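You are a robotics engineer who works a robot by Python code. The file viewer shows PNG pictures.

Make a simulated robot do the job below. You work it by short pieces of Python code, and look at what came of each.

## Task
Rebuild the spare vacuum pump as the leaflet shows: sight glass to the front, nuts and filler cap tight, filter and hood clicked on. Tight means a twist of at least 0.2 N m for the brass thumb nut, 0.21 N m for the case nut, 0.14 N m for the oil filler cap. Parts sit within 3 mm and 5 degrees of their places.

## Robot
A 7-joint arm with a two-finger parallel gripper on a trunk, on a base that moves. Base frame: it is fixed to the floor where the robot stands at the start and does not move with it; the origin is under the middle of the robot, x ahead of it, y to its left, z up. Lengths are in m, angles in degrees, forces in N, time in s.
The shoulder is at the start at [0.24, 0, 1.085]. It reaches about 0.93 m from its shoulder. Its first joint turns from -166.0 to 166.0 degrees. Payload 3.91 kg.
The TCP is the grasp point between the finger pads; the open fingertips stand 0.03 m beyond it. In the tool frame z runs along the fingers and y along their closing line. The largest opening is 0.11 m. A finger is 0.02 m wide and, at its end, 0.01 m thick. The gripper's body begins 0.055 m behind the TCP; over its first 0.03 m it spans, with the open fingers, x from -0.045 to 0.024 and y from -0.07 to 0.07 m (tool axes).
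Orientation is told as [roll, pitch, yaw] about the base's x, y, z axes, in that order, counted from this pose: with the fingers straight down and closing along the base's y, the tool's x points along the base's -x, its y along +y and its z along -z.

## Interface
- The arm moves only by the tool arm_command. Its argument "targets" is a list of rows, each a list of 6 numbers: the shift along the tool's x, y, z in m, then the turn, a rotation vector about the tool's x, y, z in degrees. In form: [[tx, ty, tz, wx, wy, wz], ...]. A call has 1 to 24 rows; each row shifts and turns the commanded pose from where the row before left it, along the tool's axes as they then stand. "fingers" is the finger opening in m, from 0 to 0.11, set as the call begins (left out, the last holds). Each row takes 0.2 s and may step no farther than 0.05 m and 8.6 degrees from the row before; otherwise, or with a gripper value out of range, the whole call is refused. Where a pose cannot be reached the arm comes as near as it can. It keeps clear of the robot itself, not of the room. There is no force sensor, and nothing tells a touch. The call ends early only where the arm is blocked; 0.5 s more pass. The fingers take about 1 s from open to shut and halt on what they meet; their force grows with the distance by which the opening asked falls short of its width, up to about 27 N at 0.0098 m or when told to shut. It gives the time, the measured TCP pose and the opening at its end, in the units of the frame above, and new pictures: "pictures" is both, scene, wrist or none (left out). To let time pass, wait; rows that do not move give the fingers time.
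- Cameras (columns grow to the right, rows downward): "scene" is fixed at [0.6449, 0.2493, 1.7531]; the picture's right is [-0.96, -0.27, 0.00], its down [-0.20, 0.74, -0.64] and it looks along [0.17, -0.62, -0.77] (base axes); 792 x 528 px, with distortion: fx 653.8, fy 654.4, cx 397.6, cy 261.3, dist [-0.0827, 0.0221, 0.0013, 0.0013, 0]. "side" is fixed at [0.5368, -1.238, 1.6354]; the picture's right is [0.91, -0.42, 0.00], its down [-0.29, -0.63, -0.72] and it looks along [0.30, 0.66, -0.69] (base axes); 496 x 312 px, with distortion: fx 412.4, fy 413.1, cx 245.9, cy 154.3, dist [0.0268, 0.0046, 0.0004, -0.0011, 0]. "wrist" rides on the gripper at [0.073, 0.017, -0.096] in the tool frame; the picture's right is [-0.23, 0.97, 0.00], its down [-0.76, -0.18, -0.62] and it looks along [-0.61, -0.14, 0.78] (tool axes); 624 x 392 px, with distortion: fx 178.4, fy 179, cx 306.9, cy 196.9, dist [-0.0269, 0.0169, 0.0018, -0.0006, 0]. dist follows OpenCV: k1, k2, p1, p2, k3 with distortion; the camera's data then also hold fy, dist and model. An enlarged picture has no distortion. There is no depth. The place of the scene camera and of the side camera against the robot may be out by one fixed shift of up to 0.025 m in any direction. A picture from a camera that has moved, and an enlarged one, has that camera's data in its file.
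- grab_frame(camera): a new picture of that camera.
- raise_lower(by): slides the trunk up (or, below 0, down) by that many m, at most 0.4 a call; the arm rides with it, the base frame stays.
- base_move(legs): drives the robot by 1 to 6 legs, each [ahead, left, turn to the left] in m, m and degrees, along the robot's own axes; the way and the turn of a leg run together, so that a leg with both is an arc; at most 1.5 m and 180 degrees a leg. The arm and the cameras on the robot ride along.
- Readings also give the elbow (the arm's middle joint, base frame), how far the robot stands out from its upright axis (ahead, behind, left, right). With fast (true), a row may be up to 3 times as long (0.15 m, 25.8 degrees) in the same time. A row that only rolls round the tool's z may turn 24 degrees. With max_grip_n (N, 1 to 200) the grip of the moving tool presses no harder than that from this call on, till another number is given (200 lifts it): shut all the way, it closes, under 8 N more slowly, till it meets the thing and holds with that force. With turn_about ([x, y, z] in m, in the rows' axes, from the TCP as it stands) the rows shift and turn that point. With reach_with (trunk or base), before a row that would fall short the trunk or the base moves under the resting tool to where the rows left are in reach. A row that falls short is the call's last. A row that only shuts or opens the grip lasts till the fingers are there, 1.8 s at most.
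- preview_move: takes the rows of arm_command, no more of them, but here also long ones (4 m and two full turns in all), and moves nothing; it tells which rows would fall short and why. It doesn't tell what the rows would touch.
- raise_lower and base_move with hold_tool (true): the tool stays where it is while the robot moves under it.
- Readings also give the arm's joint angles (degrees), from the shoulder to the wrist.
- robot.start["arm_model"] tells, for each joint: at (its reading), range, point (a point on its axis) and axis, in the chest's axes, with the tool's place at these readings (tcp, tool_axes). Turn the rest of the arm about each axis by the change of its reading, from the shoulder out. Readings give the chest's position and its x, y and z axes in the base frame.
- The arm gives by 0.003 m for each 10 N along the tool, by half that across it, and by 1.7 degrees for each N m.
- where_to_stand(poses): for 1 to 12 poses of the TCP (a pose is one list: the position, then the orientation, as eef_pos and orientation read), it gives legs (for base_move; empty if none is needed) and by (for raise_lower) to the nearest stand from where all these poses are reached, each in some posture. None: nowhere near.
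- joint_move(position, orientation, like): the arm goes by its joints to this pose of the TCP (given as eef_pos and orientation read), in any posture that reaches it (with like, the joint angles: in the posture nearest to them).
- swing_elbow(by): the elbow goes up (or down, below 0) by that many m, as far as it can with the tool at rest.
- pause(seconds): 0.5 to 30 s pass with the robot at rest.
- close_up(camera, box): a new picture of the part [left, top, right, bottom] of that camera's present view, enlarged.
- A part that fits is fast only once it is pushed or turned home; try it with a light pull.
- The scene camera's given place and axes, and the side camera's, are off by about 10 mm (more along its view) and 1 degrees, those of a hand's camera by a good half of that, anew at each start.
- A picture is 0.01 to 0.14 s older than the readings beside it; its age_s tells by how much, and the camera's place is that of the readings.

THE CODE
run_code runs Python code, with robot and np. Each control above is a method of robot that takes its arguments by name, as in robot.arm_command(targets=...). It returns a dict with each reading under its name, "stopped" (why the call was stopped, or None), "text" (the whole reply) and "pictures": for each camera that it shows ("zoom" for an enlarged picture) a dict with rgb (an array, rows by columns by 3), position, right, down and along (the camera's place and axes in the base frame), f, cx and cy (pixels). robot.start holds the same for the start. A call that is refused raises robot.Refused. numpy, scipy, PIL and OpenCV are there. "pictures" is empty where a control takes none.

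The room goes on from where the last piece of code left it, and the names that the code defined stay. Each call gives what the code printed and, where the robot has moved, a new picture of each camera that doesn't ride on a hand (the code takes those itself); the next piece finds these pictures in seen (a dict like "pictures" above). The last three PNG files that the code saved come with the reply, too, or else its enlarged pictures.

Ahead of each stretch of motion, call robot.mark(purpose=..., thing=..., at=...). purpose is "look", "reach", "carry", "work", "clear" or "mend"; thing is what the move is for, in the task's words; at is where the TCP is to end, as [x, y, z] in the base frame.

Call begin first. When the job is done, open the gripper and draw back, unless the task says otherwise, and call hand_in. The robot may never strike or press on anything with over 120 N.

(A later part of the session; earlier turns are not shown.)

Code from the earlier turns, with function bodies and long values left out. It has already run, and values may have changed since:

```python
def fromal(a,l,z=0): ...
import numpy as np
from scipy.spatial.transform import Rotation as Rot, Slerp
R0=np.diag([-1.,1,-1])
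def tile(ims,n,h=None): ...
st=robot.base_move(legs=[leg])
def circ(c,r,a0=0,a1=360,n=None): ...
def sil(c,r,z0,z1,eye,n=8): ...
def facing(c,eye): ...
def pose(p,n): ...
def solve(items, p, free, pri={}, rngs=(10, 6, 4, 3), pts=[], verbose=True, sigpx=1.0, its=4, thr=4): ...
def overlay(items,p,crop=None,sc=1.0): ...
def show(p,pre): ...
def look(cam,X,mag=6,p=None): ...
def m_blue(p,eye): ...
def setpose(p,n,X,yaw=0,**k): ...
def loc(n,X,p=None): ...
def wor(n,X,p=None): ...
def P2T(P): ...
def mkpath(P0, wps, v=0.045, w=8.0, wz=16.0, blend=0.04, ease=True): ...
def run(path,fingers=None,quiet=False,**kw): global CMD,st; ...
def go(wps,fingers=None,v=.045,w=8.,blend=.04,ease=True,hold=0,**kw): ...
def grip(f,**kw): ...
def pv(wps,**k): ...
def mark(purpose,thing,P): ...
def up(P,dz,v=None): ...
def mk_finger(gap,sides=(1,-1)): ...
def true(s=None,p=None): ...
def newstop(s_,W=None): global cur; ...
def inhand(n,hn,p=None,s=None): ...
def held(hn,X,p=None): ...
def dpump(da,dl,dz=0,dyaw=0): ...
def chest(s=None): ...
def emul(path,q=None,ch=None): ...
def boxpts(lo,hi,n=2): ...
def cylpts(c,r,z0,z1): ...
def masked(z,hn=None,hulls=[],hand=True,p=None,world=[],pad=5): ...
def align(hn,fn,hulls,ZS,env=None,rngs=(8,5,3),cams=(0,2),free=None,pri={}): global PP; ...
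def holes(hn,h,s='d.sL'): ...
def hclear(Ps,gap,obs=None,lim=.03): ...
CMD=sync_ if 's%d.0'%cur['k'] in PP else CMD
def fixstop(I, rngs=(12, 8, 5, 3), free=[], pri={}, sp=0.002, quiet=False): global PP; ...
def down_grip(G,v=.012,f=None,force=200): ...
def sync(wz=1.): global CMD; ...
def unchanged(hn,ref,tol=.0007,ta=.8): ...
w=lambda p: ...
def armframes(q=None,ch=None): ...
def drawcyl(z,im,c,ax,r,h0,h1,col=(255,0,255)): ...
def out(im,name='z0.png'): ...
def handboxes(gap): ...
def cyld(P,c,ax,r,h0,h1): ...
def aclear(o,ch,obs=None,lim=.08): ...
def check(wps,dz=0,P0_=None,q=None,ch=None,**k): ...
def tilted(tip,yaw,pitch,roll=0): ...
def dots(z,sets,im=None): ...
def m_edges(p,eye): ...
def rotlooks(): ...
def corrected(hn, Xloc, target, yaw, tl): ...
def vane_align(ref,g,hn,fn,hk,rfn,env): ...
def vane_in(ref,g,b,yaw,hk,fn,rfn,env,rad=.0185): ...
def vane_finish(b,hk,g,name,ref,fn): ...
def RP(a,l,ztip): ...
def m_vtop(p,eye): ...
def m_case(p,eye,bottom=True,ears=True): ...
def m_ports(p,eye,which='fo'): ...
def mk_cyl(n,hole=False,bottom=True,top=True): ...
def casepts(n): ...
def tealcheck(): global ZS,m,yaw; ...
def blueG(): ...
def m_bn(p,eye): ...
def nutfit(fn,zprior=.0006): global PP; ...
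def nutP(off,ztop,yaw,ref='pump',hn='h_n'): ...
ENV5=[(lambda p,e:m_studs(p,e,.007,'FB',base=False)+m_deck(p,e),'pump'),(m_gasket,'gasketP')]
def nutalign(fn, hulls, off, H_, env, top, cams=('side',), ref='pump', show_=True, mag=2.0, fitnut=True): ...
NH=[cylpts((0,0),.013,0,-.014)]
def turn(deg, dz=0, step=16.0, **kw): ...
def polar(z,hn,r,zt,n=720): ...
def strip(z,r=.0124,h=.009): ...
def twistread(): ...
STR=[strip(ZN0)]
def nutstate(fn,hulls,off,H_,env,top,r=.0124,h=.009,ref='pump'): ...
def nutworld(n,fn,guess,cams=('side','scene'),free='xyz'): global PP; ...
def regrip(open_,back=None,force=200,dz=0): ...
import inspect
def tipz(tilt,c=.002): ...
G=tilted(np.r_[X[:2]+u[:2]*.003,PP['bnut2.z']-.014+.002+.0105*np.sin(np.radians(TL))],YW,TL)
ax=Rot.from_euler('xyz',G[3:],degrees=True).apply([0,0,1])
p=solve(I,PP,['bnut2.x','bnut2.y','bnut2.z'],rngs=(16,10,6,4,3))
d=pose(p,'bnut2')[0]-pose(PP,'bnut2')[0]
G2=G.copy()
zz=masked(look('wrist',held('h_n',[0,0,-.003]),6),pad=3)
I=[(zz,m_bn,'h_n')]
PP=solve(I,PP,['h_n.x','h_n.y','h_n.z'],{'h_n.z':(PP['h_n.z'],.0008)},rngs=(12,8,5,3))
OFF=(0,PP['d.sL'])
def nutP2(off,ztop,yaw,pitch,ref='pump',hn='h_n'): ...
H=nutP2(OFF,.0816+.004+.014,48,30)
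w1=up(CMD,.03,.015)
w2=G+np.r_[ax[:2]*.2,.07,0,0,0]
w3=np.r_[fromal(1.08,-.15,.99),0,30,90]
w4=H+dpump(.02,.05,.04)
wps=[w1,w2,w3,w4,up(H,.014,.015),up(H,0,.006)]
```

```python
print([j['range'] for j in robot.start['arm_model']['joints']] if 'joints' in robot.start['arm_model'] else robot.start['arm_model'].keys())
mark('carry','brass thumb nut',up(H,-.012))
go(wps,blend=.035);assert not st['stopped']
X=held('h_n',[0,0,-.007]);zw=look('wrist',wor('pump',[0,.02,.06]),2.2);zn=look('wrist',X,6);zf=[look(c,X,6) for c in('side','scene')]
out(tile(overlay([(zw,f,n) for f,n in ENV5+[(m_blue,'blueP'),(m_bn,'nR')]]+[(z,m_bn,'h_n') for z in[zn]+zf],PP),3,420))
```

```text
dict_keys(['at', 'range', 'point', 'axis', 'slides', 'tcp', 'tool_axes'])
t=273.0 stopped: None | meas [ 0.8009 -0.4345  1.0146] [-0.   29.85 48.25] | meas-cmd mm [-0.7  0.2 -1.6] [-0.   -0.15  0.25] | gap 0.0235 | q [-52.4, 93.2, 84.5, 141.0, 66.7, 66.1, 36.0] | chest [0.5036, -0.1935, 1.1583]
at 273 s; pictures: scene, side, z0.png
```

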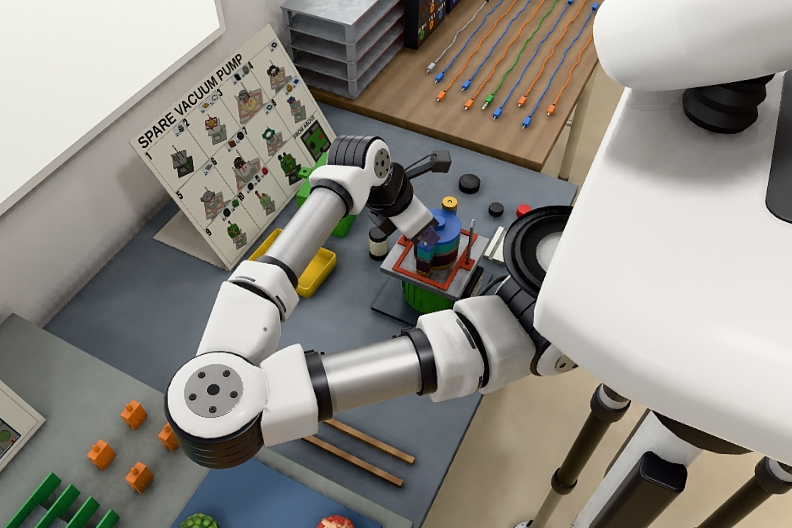

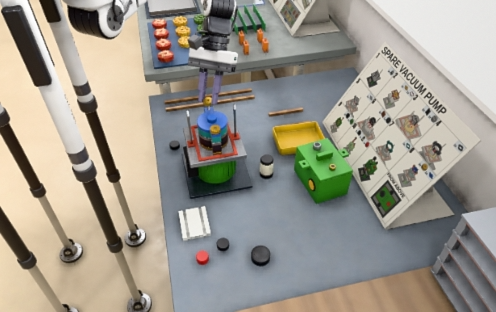

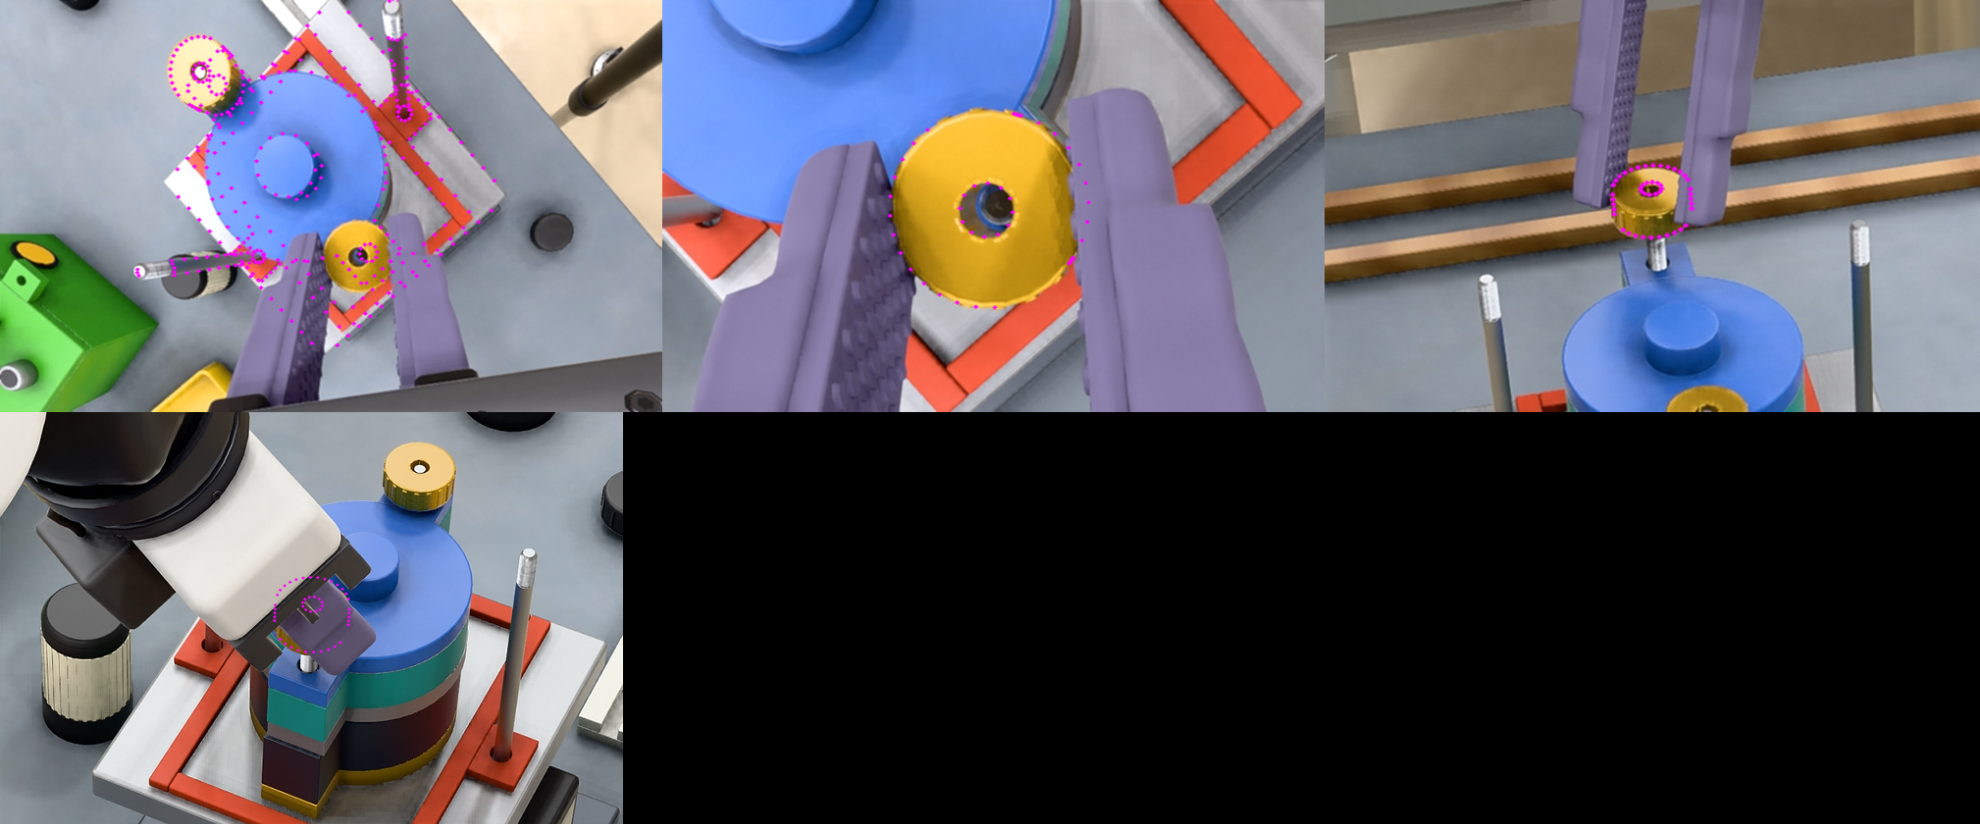

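```python
TOP=[(m_blue,'blueP'),(m_bn,'nR')]
b=nutalign(m_bn,NH,OFF,.014,ENV5,TOP,cams=('side',),show_=False)
def m_hole2(p,eye):
    fa=facing((0,0),eye);return m_bn(p,eye)+[circ([0,0,-.014],p['bn.ri'],fa+110,fa+250,8)]
zn=look('wrist',X,6);zs=look('side',X,6)
I=[(masked(zn,pad=3),m_hole2,'h_n'),(masked(zs,pad=2),m_bn,'h_n')]
p=solve(I,PP,['h_n.x','h_n.y','h_n.z','h_n.rx','h_n.ry'],rngs=(6,4,3));show(p,'h_n')
def m_tip(p,eye): return [circ([0,p['d.sL'],.0816],.0021,n=12),circ([0,p['d.sL'],.0805],.003,n=12)]
z1=look('wrist',X,14);z2=look('side',X+[0,0,-.005],12)
out(tile(overlay([(z1,m_hole2,'h_n'),(z1,m_tip,'pump'),(z2,m_bn,'h_n'),(z2,m_tip,'pump')],p),2,600))
```

```text
fit 82:0.36 47:0.25 61:0.59 46:0.48 26:0.62 28:0.26 46:1.21 | pts 
h_n x=-0.0005 y=-0.0001 z=-0.0225 yaw=0.00 rx=0.00 ry=-30.00
nut bottom vs stud mm [-0.67  0.31 84.67] true [ 0.01 29.87 48.21]
fit 34:0.66 26:0.31 | pts 
h_n x=-0.0004 y=-0.0002 z=-0.0226 yaw=0.00 rx=-0.07 ry=-29.91
at 273 s; pictures: z0.png
```

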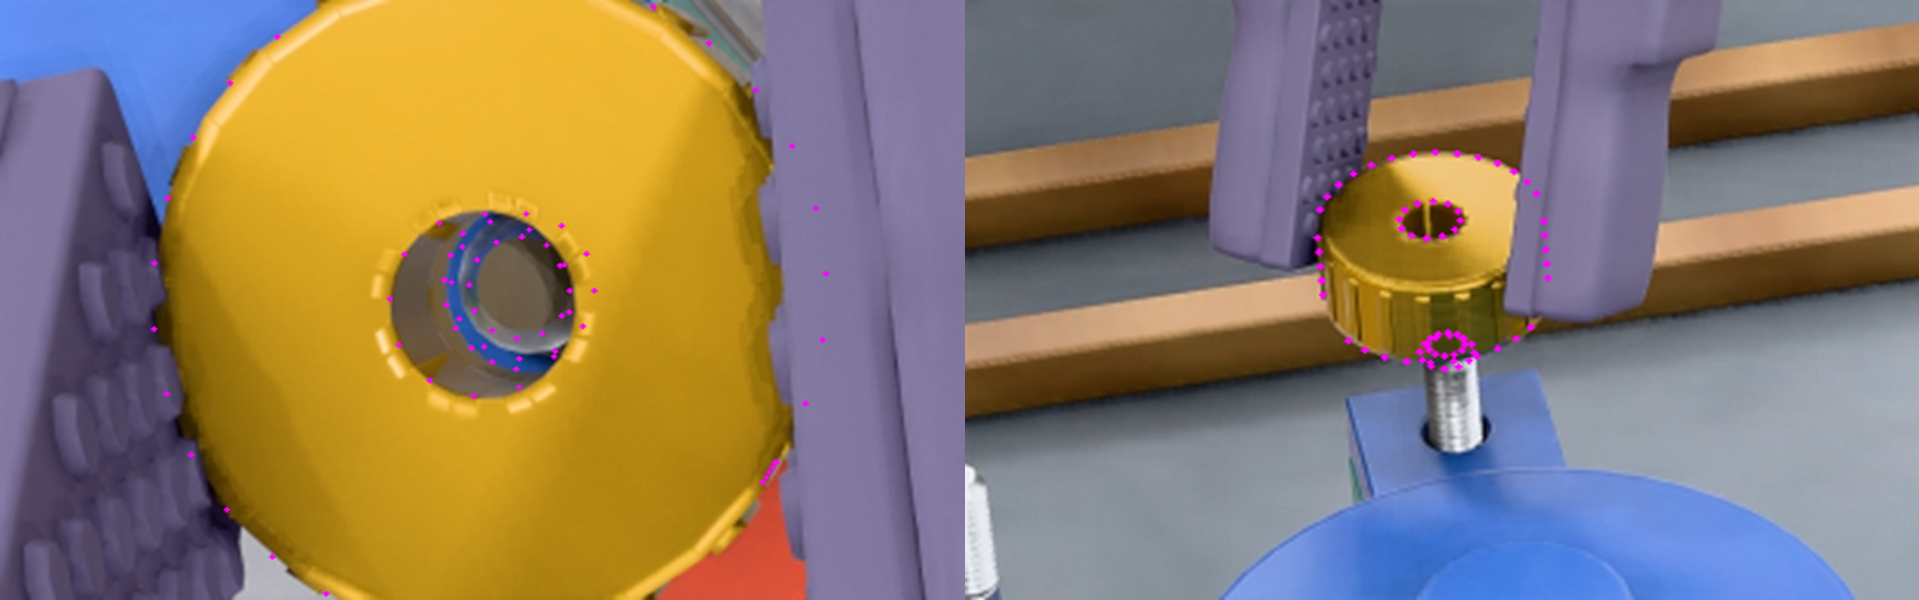

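```python
sync();H=CMD+dpump(-b[0],-b[1],0)
mark('carry','brass thumb nut',up(H,-(b[2]-.0725)))
go([up(H,-.0012,.002),up(H,-.006,.003),up(H,-(b[2]-.0725),.003)],blend=0,ease=False)
b=nutalign(m_bn,NH,OFF,.014,ENV5,TOP,cams=('side',),show_=False);print('z over cmd',np.round((true()-CMD)[:3]*1e3,2))
X=held('h_n',[0,0,-.007]);z1=look('wrist',X,9);z2=look('side',X+[0,0,-.005],9)
out(tile(overlay([(z1,m_hole2,'h_n'),(z1,m_tip,'pump'),(z2,m_bn,'h_n'),(z2,m_tip,'pump')],PP),2,500))
```

```text
sync mm [-0.8  0.4 -0.7]
t=274.3 stopped: None | meas [ 0.8016 -0.4354  1.0039] [-0.04 29.95 48.13] | meas-cmd mm [ 0.2 -0.7  0.6] [-0.04 -0.05  0.13] | gap 0.0235 | q [-52.4, 92.6, 86.6, 141.0, 68.6, 65.3, 36.5] | chest [0.5033, -0.1936, 1.1584]
fit 78:0.35 42:0.21 58:0.69 46:0.50 26:0.47 27:0.51 47:0.91 | pts 
h_n x=-0.0006 y=-0.0001 z=-0.0228 yaw=0.00 rx=0.00 ry=-30.00
nut bottom vs stud mm [-0.19 -0.05 73.02] true [-0.02 29.95 48.11]
z over cmd [-0.03  0.14  0.73]
at 274 s; pictures: scene, side, z0.png
```

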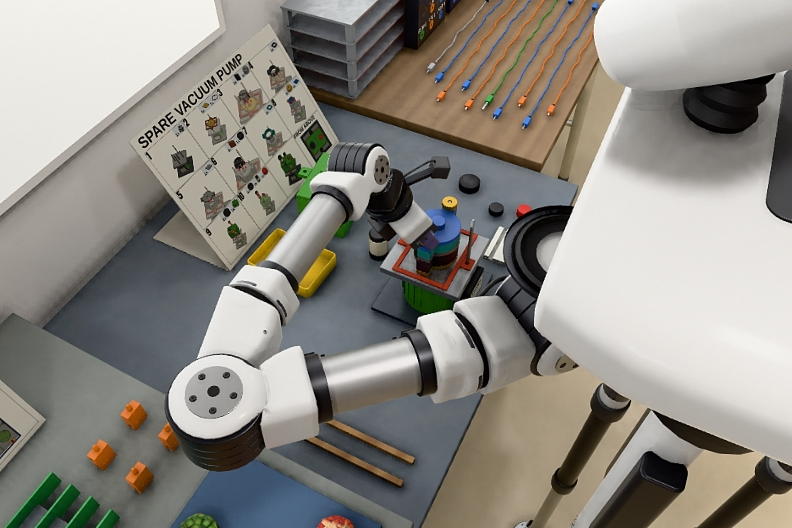

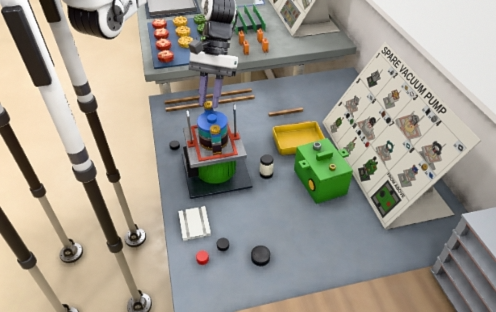

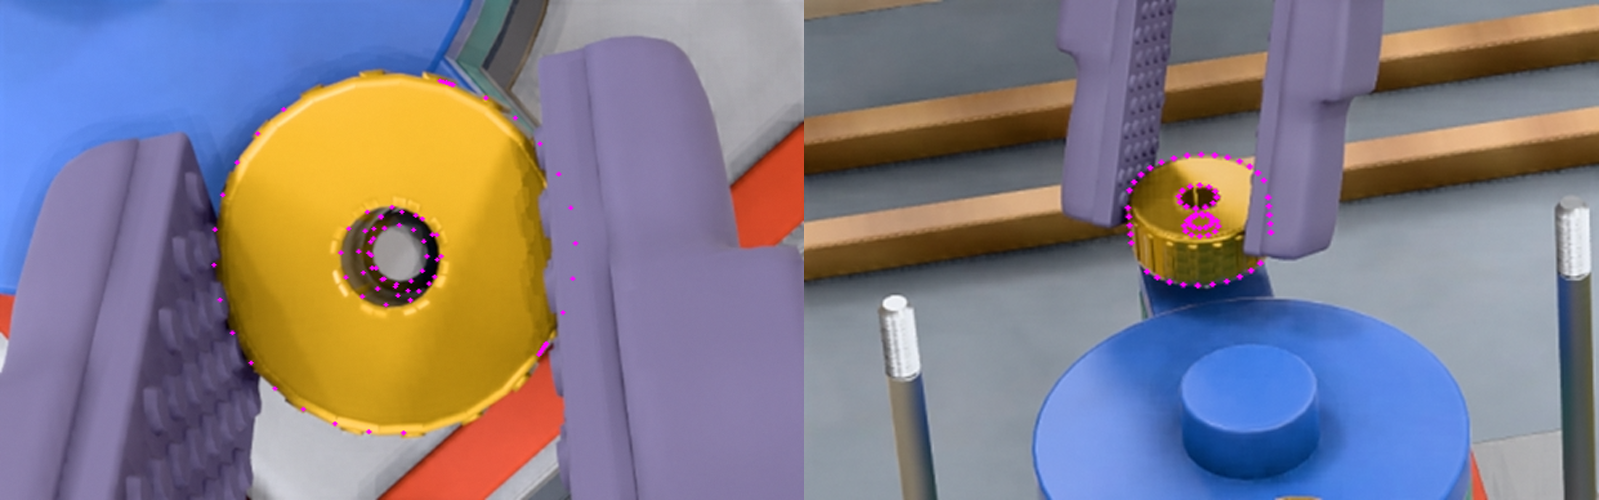

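```python
print(robot.start['arm_model']['range'])
top=wor('pump',[0,OFF[1],.0870]);bias=(true()-CMD)[:3];bias[2]=0
V=np.r_[top+[0,0,.0185]-bias,0,0,CMD[5]+25]
# pivot about the nut's top
def pivot(P0,P1,n,c):
    R0_=Rot.from_euler('xyz',P0[3:],degrees=True);R1_=Rot.from_euler('xyz',P1[3:],degrees=True);a=R0_.inv().apply(P0[:3]-c);b=R1_.inv().apply(P1[:3]-c);o=[]
    for s in np.arange(1,n+1)/n:
        e=P0[3:]+(P1[3:]-P0[3:])*s;o.append(np.r_[c+Rot.from_euler('xyz',e,degrees=True).apply(a+(b-a)*s),e])
    return o
path=pivot(CMD,V,5,top);o=emul(path);print(np.round(o[-1][0],1));aclear(o,chest());hclear(path,.035,lim=.03)
hclear([V+[0,0,-.0045,0,0,y] for y in range(0,360,10)],.035,lim=.03)
pv(path,blend=0)
```

```text
[[-164.0, 164.0], [-66.0, 124.0], [-147.0, 147.0], [2.0, 147.0], [-164.0, 164.0], [-115.0, 115.0], [-172.0, 172.0]]
[-33.  115.9  88.8 141.3  72.3  70.8  -9. ]
arm {}
hand clearance {'studs': (0.0144, 'tip-1')}
hand clearance {'studs': (0.0144, 'tip+1'), 'shaft': (0.0177, 'tip+1')}
6 rows; every row is in reach
at 274 s; pictures: scene, side
```

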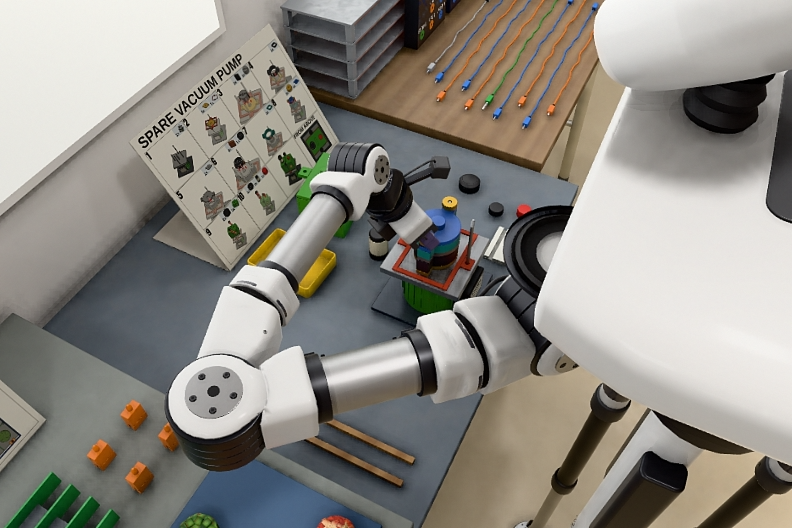

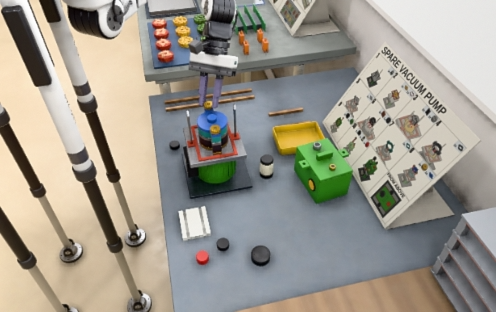

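```python
mark('reach','brass thumb nut',V)
grip(.036,quiet=True)
path=pivot(CMD,V,6,top);P=V.copy();n=7
for i in range(n): P[5]+=140/n;path.append(P.copy())
run(path)
print(st["joints allow a turn about the tool's z of"])
setpose(PP,'nL',top,0)
def openfix(n,fn,hulls,env,top_,ref='pump'):
    c=wor('blueP',[0,0,0]);stack=[cylpts(c,.04,c[2],c[2]-.06)] if ref=='pump' else []
    X=wor(n,[0,0,-.005]);zw=look('wrist',(X+wor(ref,[0,0,loc(ref,X)[2]-.05]))/2,2.0);zn=look('wrist',X,6);zs=look('side',X,6)
    t,R=pose(PP,n);W=[P@R.T+t for P in hulls]
    I=[(masked(zw,world=stack+W),f,m) for f,m in env]+[(masked(zw,world=W),f,m) for f,m in top_]+[(masked(zn,pad=3),fn,n),(masked(zs,pad=2),fn,n),(zs,mk_finger(cur['gap']),'h_f',.5)]
    fixstop(I,free=[n+'.z'],pri={n+'.z':(PP[n+'.z'],.001)},rngs=(10,6,4,3))
    print('top',np.round(1e3*loc(ref,wor(n,[0,0,0])),2),'TCP-top',np.round(1e3*(true()[:3]-wor(n,[0,0,0])),2),'true',np.round(true()[3:],2))
    out(tile(overlay([(zw,f,m) for f,m in env+top_]+[(zn,fn,n),(zs,fn,n),(zs,mk_finger(cur['gap']),'h_f')],PP),3,400))
openfix('nL',m_bn,NH,ENV5,TOP)
```

```text
t=278.3 stopped: None | meas [ 0.7944 -0.444   1.0025] [ -0.08   0.19 213.1 ] | meas-cmd mm [ 0.6 -0.5 -0.6] [-0.08  0.19  0.1 ] | gap 0.0364 | q [-32.6, 108.2, 86.9, 141.2, 76.0, 77.9, -151.3] | chest [0.5037, -0.1931, 1.162]
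[320.0, -20.0]
fit 55:0.42 64:0.57 31:0.73 9:0.43 46:0.51 28:0.40 43:0.26 | pts 
top [ 0.   45.85 86.83] TCP-top [ 0.89  0.32 18.44] true [ -0.06   0.11 213.06]
at 278 s; pictures: scene, side, z0.png
```

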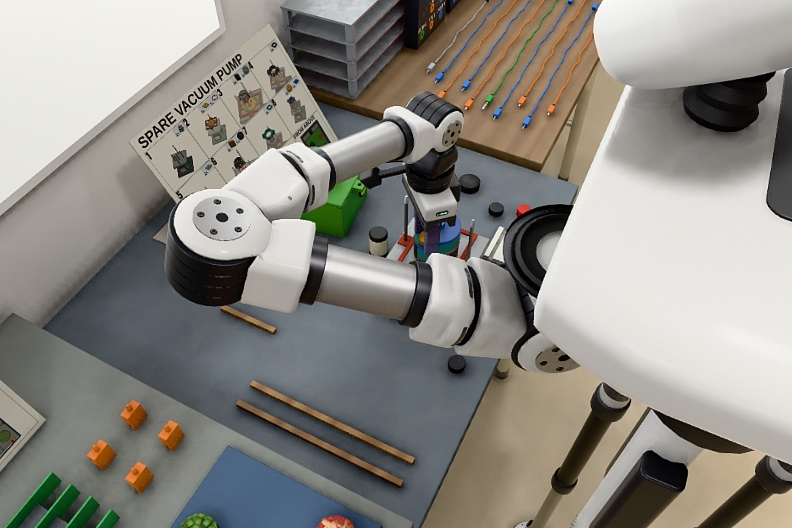

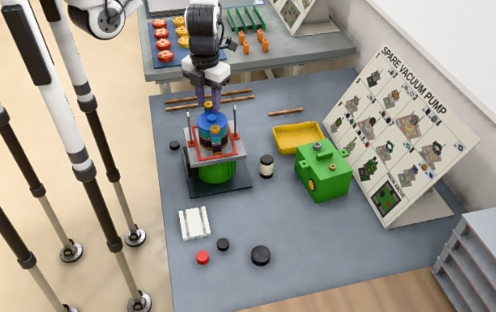

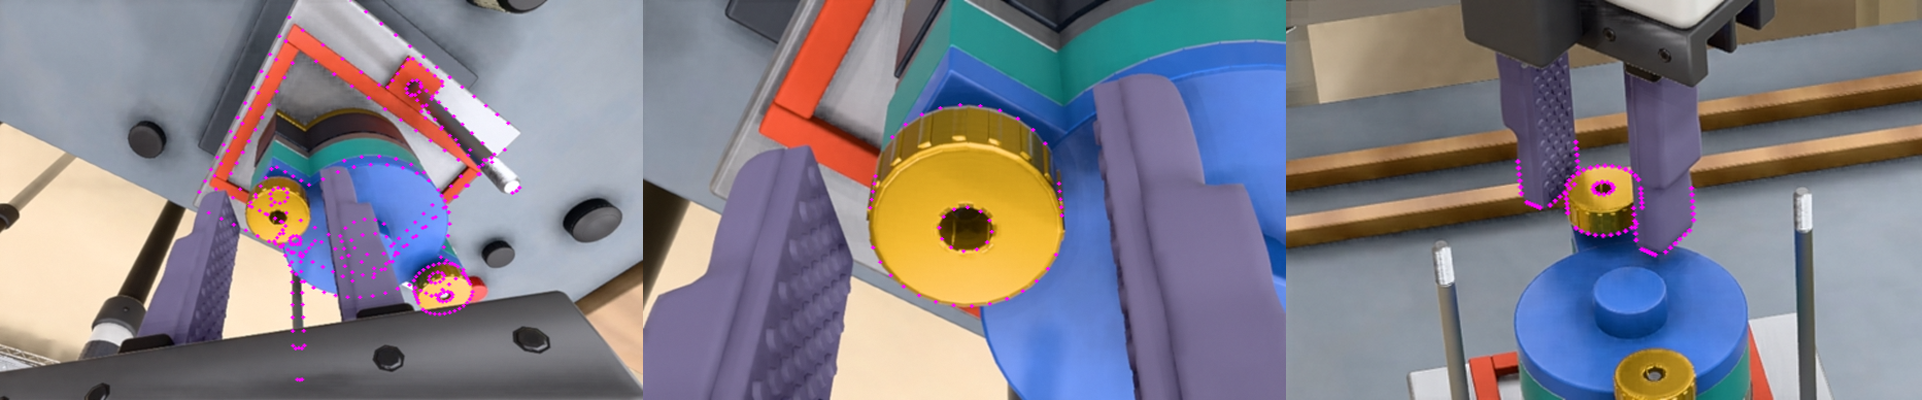

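```python
d=true()[:3]-wor('nL',[0,0,0]);P=CMD.copy();P[:2]-=d[:2];P[5]+=8;P2=P.copy();P2[5]+=5
mark('work','brass thumb nut',P2)
run([P,P2],quiet=True);grip(0,max_grip_n=200,quiet=True);print(st['finger_gap'])
setpose(PP,'h_n',[0,0,-.0185],0,rx=0,ry=0);STR.clear()
b=nutstate(m_bn,NH,OFF,.014,ENV5,TOP)
turn(328,dz=-.0010,step=22,quiet=True)
b=nutstate(m_bn,NH,OFF,.014,ENV5,TOP);print(st['stopped'],st['finger_gap'],st["joints allow a turn about the tool's z of"])
out(np.vstack(STR[-2:]))
```

```text
0.0233
fit 62:0.26 63:0.41 24:0.41 0:0.00 29:0.40 | pts 
h_n x=0.0000 y=-0.0000 z=-0.0185 yaw=0.00 rx=0.00 ry=0.00
nut bottom vs stud mm [ 0.03 -0.1  73.23] true [ -0.05   0.06 225.99]
yaw 226.0 bottom 73.23 twist [-0.05  0.  ] z over cmd 0.2 q7 -163.9
fit 52:0.18 60:0.35 7:0.94 0:0.00 29:0.14 | pts 
h_n x=0.0000 y=-0.0000 z=-0.0185 yaw=0.00 rx=0.00 ry=0.00
nut bottom vs stud mm [ 0.1  -0.16 71.96] true [   0.01    0.12 -102.01]
yaw -102.0 bottom 71.96 twist [-0.017 -0.   ] z over cmd -0.0 q7 160.2
None 0.0233 [10.0, -340.0]
at 283 s; pictures: scene, side, z0.png
```

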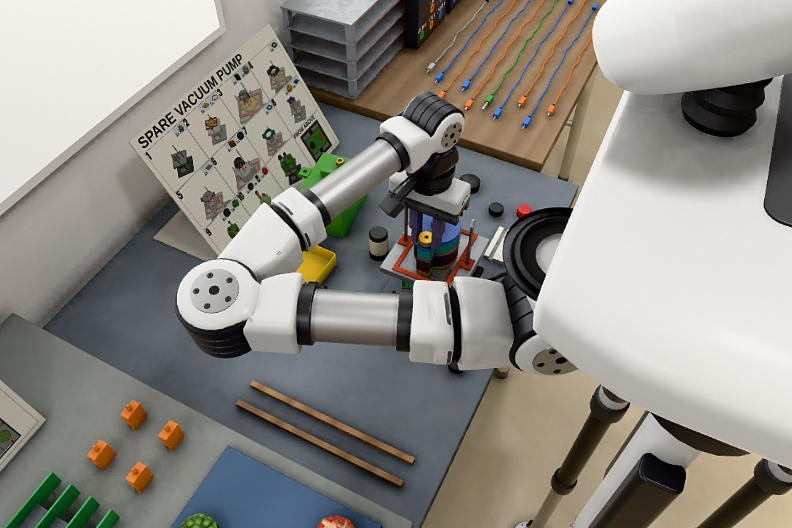

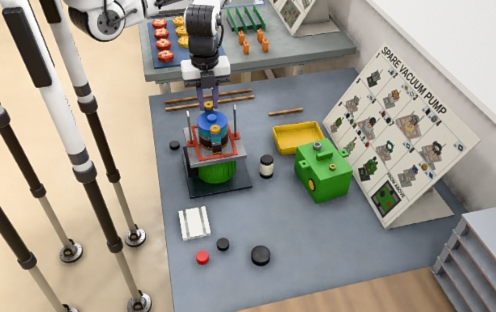

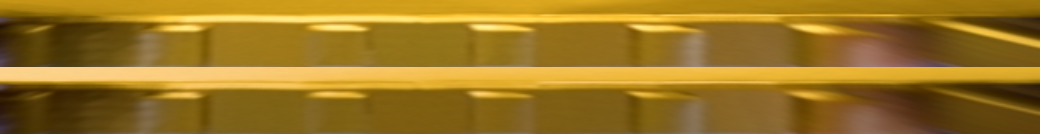

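```python
tot=328
for i in range(3):
    regrip(.035,back=328);assert not st['stopped']
    z=look('wrist',held('h_n',[0,0,-.005]),6);STR.append(strip(z))
    turn(328,dz=-.0009,step=22,quiet=True);tot+=328
    b=nutstate(m_bn,NH,OFF,.014,ENV5,TOP);print(tot,st['stopped'],st['finger_gap'])
    if st['stopped'] or twistread()[0]>.35: break
out(np.vstack(STR[-6:]))
```

```text
fit 52:0.16 60:0.35 7:1.06 0:0.00 29:0.22 | pts 
h_n x=0.0001 y=-0.0001 z=-0.0184 yaw=0.00 rx=0.00 ry=0.00
nut bottom vs stud mm [ 0.04 -0.22 71.01] true [   0.02    0.22 -102.04]
yaw -102.0 bottom 71.01 twist [-0.072  0.   ] z over cmd -0.2 q7 160.2
656 None 0.0236
fit 52:0.14 61:0.37 7:1.04 0:0.00 29:0.23 | pts 
h_n x=-0.0002 y=-0.0000 z=-0.0186 yaw=0.00 rx=0.00 ry=0.00
nut bottom vs stud mm [ 0.12 -0.08 70.25] true [   0.1    -0.01 -101.99]
yaw -102.0 bottom 70.25 twist [-0.022  0.   ] z over cmd 0.1 q7 160.2
984 None 0.0238
fit 51:0.14 59:0.35 7:1.52 0:0.00 29:0.16 | pts 
h_n x=0.0000 y=-0.0001 z=-0.0184 yaw=0.00 rx=0.00 ry=0.00
nut bottom vs stud mm [ 0.11 -0.13 69.2 ] true [  -0.03    0.05 -101.93]
yaw -102.0 bottom 69.20 twist [-0.002  0.1  ] z over cmd -0.2 q7 160.0
1312 None 0.0233
at 309 s; pictures: scene, side, z0.png
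```

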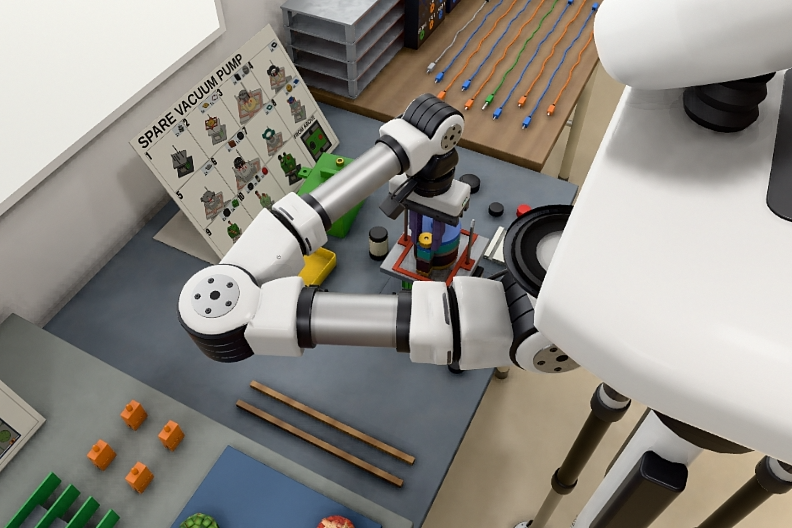

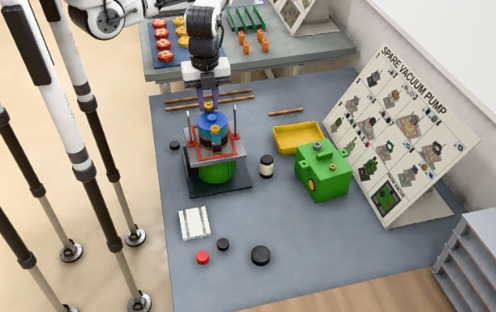

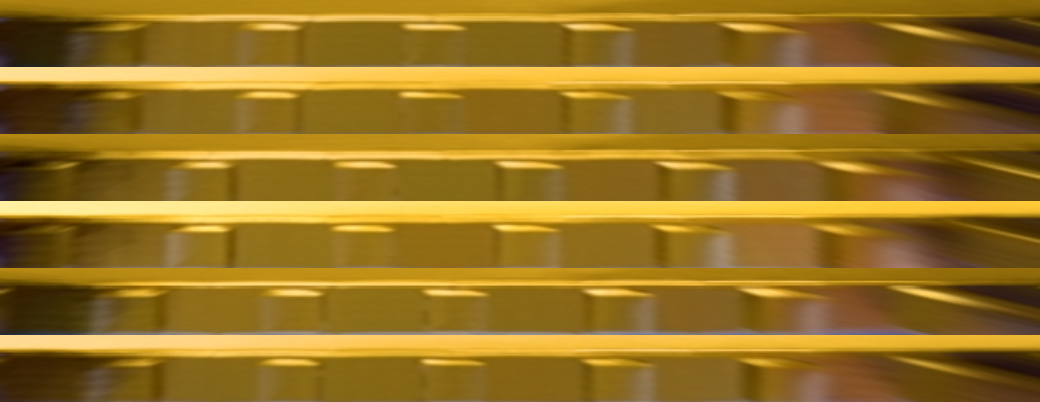

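```python
regrip(.035,back=300);assert not st['stopped']
STR.append(strip(look('wrist',held('h_n',[0,0,-.005]),6)))
def tighten(first,dz,lim=.55,stepdeg=14,r=.0124,maxn=12):
    global tot
    turn(first,dz=dz,step=20,quiet=True);tot+=first
    for i in range(maxn):
        tw=twistread();STR.append(strip(look('wrist',held('h_n',[0,0,-.005]),6),r));print(tot,'twist',np.round(tw,2),'q7',st['joint angles'][6],'gap',st['finger_gap'],st['stopped'])
        if np.mean(tw)>lim or st['stopped'] or st['joint angles'][6]+stepdeg>165: break
        turn(stepdeg,step=8,quiet=True);tot+=stepdeg
n0=len(STR)-1
tighten(195,-.0005)
out(np.vstack(STR[n0:]))
```

```text
1507 twist [0.38 0.4 ] q7 55.1 gap 0.024 None
1521 twist [0.28 0.3 ] q7 69.2 gap 0.0233 None
1535 twist [0.23 0.3 ] q7 83.1 gap 0.0239 None
1549 twist [0.44 0.6 ] q7 96.7 gap 0.0236 None
1563 twist [0.43 0.5 ] q7 110.8 gap 0.0241 None
1577 twist [0.34 0.4 ] q7 124.7 gap 0.0235 None
1591 twist [0.54 0.6 ] q7 138.5 gap 0.0238 None
at 320 s; pictures: scene, side, z0.png
```

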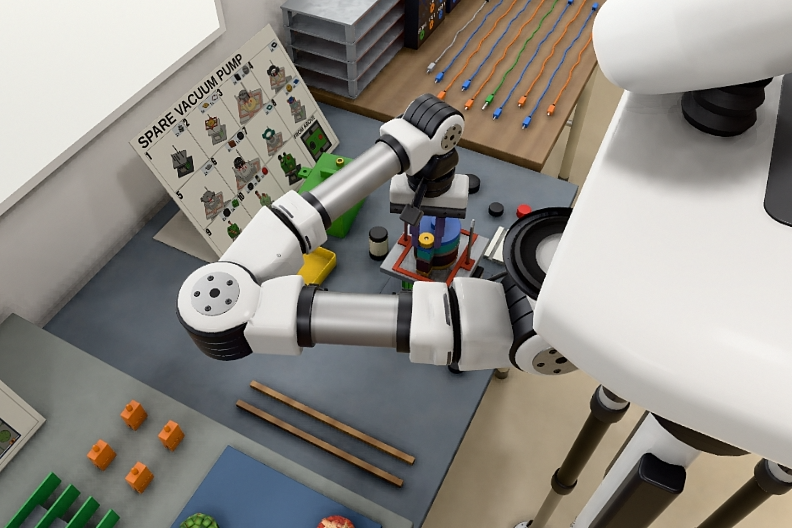

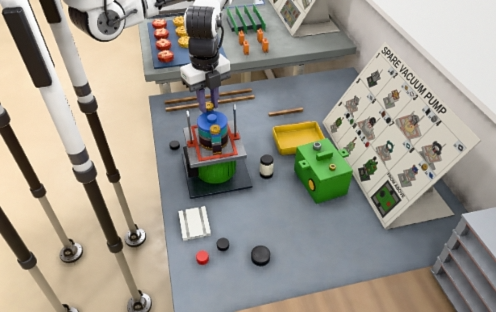

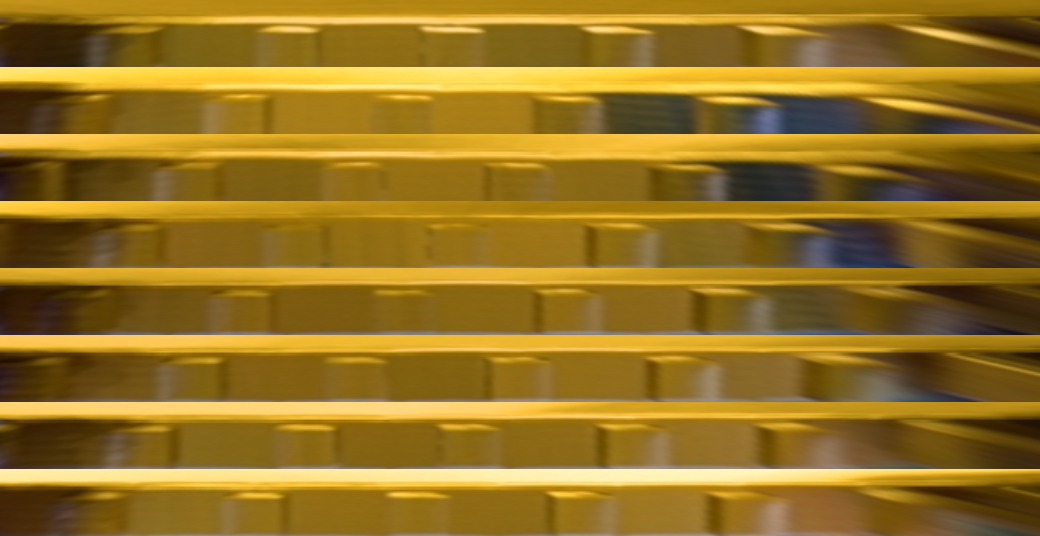

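```python
b=nutstate(m_bn,NH,OFF,.014,ENV5,TOP)
y0=true()[5];t0=twistread();j0=st['joint angles']
mark('clear','brass thumb nut',up(CMD,.07))
grip(.036,quiet=True)
setpose(PP,'nL',wor('pump',[0,OFF[1],.0826]),0)
openfix('nL',m_bn,NH,ENV5,TOP)
print('loaded',y0,t0,j0);print('free',true()[5],twistread(),st['joint angles'])
```

```text
fit 55:0.25 61:0.42 10:1.69 0:0.00 29:0.30 | pts 
h_n x=0.0001 y=-0.0000 z=-0.0183 yaw=0.00 rx=0.00 ry=0.00
nut bottom vs stud mm [ 0.03 -0.05 69.02] true [  0.07   0.16 -80.43]
yaw -81.0 bottom 69.02 twist [0.544 0.6  ] z over cmd 0.1 q7 138.5
fit 37:0.20 53:0.41 14:2.04 0:0.00 45:0.35 34:0.76 46:0.43 | pts 
top [ 0.   45.85 82.85] TCP-top [ 0.03  0.09 18.35] true [  0.01   0.11 -80.91]
loaded -80.42751137424642 (np.float64(0.5435364962937115), np.float64(0.6000000000000512)) [-30.2, 88.4, 80.1, 141.3, 83.2, 97.5, 138.5]
free -80.90856692783827 (np.float64(0.18109458303348447), np.float64(0.10000000000005116)) [-30.2, 88.4, 80.1, 141.3, 83.2, 97.5, 139.0]
at 321 s; pictures: scene, side, z0.png
```

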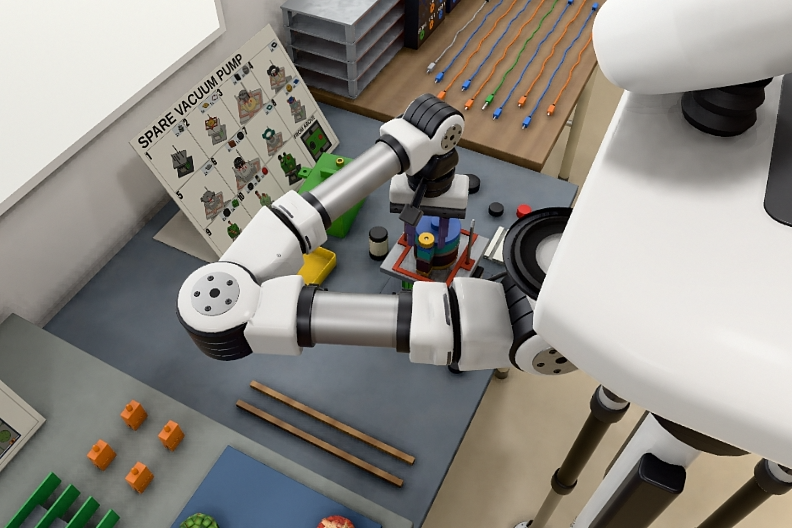

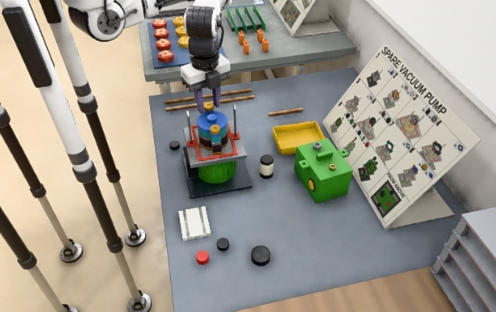

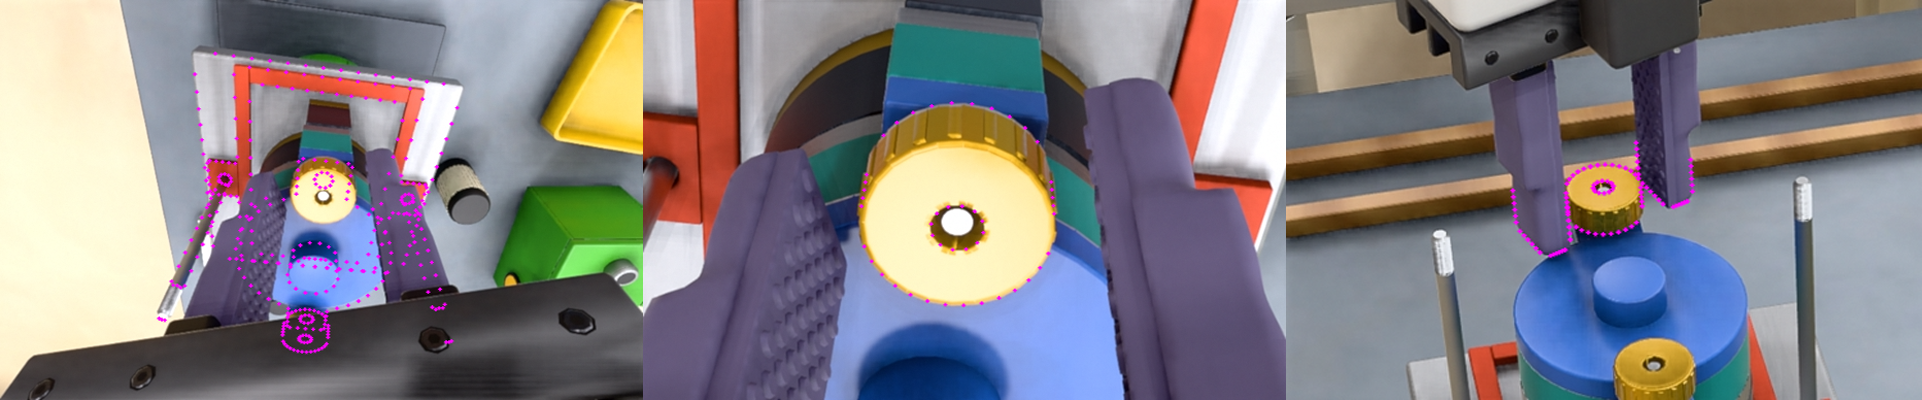

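```python
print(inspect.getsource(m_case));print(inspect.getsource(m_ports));print({k:round(float(v),4) for k,v in PP.items() if k.split('.')[0] in('case','ca','c','cs')})
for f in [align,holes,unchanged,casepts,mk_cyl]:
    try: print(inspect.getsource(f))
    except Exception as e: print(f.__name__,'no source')
Z=[look(c,wor('case',[0,0,-.03]),m) for c,m in(('side',4),('scene',4))]
out(tile(overlay([(z,f,'case') for z in Z for f in(m_case,m_ports)],PP),2,550),'z0.png')
out(tile([look('side',fromal(1.25,-.33,.82),6)['rgb'],look('side',fromal(1.25,-.55,.82),6)['rgb']],2,600),'z1.png')
```

```text
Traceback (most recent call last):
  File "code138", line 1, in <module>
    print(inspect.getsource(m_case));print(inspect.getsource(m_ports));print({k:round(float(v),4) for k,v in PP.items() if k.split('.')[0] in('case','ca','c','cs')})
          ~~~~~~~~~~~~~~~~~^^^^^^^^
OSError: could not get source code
at 321 s; pictures: none, as the robot has not moved
```

```python
print(sorted(set(k.split('.')[0] for k in PP if not k[1:2].isdigit())))
print({k:round(float(v),4) for k,v in PP.items() if k.split('.')[0] in('case','ca','c','cs','cn','fi','ho','rc')})
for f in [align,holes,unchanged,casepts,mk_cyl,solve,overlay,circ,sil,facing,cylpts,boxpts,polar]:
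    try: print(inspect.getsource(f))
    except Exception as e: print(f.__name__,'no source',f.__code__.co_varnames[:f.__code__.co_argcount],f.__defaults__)
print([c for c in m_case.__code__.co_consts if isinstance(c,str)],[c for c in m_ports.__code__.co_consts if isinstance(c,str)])
Z=[look(c,wor('case',[0,0,-.03]),m) for c,m in(('side',4),('scene',4))]
out(tile(overlay([(z,f,'case') for z in Z for f in(m_case,m_ports)],PP),2,550),'z0.png')
out(tile([look('side',fromal(1.25,-.33,.82),6)['rgb'],look('side',fromal(1.25,-.55,.82),6)['rgb']],2,600),'z1.png')
```

```text
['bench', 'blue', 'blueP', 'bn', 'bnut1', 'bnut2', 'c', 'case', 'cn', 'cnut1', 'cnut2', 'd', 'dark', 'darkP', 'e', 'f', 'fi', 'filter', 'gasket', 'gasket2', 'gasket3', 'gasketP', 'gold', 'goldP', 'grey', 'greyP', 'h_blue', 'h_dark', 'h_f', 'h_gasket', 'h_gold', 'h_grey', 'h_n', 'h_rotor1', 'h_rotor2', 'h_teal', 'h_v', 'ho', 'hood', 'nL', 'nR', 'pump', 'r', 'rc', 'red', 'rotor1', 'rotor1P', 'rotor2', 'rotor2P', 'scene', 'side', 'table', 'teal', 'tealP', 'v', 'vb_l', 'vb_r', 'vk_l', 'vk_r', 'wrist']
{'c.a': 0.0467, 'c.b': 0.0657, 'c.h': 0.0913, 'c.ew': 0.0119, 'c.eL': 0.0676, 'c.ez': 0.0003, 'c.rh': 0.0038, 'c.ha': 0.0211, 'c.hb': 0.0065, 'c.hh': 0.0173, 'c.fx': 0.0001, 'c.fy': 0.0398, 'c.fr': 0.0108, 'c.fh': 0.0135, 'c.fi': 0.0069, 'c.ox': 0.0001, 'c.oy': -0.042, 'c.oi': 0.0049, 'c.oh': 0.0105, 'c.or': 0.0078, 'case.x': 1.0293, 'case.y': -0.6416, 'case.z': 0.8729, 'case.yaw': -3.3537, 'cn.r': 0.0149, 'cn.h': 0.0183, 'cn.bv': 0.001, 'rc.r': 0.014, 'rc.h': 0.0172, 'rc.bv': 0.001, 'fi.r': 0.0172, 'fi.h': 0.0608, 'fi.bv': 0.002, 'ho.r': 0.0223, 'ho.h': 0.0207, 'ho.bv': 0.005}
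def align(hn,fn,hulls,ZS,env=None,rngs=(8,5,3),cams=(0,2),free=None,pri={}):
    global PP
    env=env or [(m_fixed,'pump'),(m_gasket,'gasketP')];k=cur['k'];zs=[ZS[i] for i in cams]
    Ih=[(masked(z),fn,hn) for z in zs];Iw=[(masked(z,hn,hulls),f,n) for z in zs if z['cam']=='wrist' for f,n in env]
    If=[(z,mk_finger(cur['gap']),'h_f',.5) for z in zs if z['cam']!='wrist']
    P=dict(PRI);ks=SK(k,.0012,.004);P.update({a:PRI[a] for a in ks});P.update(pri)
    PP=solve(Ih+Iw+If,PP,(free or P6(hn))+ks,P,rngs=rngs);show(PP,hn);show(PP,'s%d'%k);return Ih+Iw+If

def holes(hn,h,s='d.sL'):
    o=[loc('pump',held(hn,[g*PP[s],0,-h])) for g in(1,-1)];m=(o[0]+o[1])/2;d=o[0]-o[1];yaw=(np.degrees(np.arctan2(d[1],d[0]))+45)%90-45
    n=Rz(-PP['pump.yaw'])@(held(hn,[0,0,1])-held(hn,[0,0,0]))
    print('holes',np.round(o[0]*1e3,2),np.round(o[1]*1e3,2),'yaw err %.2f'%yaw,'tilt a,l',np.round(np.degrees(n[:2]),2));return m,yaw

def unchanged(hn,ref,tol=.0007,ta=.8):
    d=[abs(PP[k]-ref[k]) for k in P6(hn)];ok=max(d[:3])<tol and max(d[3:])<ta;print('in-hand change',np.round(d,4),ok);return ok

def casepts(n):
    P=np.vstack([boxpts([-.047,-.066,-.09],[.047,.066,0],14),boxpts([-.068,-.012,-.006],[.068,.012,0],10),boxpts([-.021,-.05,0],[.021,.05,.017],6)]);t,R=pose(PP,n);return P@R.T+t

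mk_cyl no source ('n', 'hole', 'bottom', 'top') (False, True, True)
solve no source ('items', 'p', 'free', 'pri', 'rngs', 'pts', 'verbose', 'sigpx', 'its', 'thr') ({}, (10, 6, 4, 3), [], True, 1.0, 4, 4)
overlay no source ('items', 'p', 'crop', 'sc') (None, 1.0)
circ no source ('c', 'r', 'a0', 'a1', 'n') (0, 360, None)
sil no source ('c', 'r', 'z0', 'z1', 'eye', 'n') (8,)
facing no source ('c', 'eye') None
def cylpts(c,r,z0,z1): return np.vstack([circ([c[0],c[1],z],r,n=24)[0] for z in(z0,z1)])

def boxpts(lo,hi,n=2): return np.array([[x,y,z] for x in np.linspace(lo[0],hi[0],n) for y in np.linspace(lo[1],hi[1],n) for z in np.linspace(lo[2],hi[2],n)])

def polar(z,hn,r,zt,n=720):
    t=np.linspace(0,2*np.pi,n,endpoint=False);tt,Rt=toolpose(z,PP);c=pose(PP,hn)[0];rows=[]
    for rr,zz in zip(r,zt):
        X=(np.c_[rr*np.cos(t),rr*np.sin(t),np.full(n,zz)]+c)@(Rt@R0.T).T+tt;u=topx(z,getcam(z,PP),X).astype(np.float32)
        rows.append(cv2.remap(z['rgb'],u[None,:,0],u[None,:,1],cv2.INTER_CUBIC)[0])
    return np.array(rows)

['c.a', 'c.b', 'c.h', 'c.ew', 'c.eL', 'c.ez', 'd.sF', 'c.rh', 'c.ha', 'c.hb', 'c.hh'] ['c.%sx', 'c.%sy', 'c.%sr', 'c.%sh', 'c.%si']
at 321 s; pictures: z0.png, z1.png
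```

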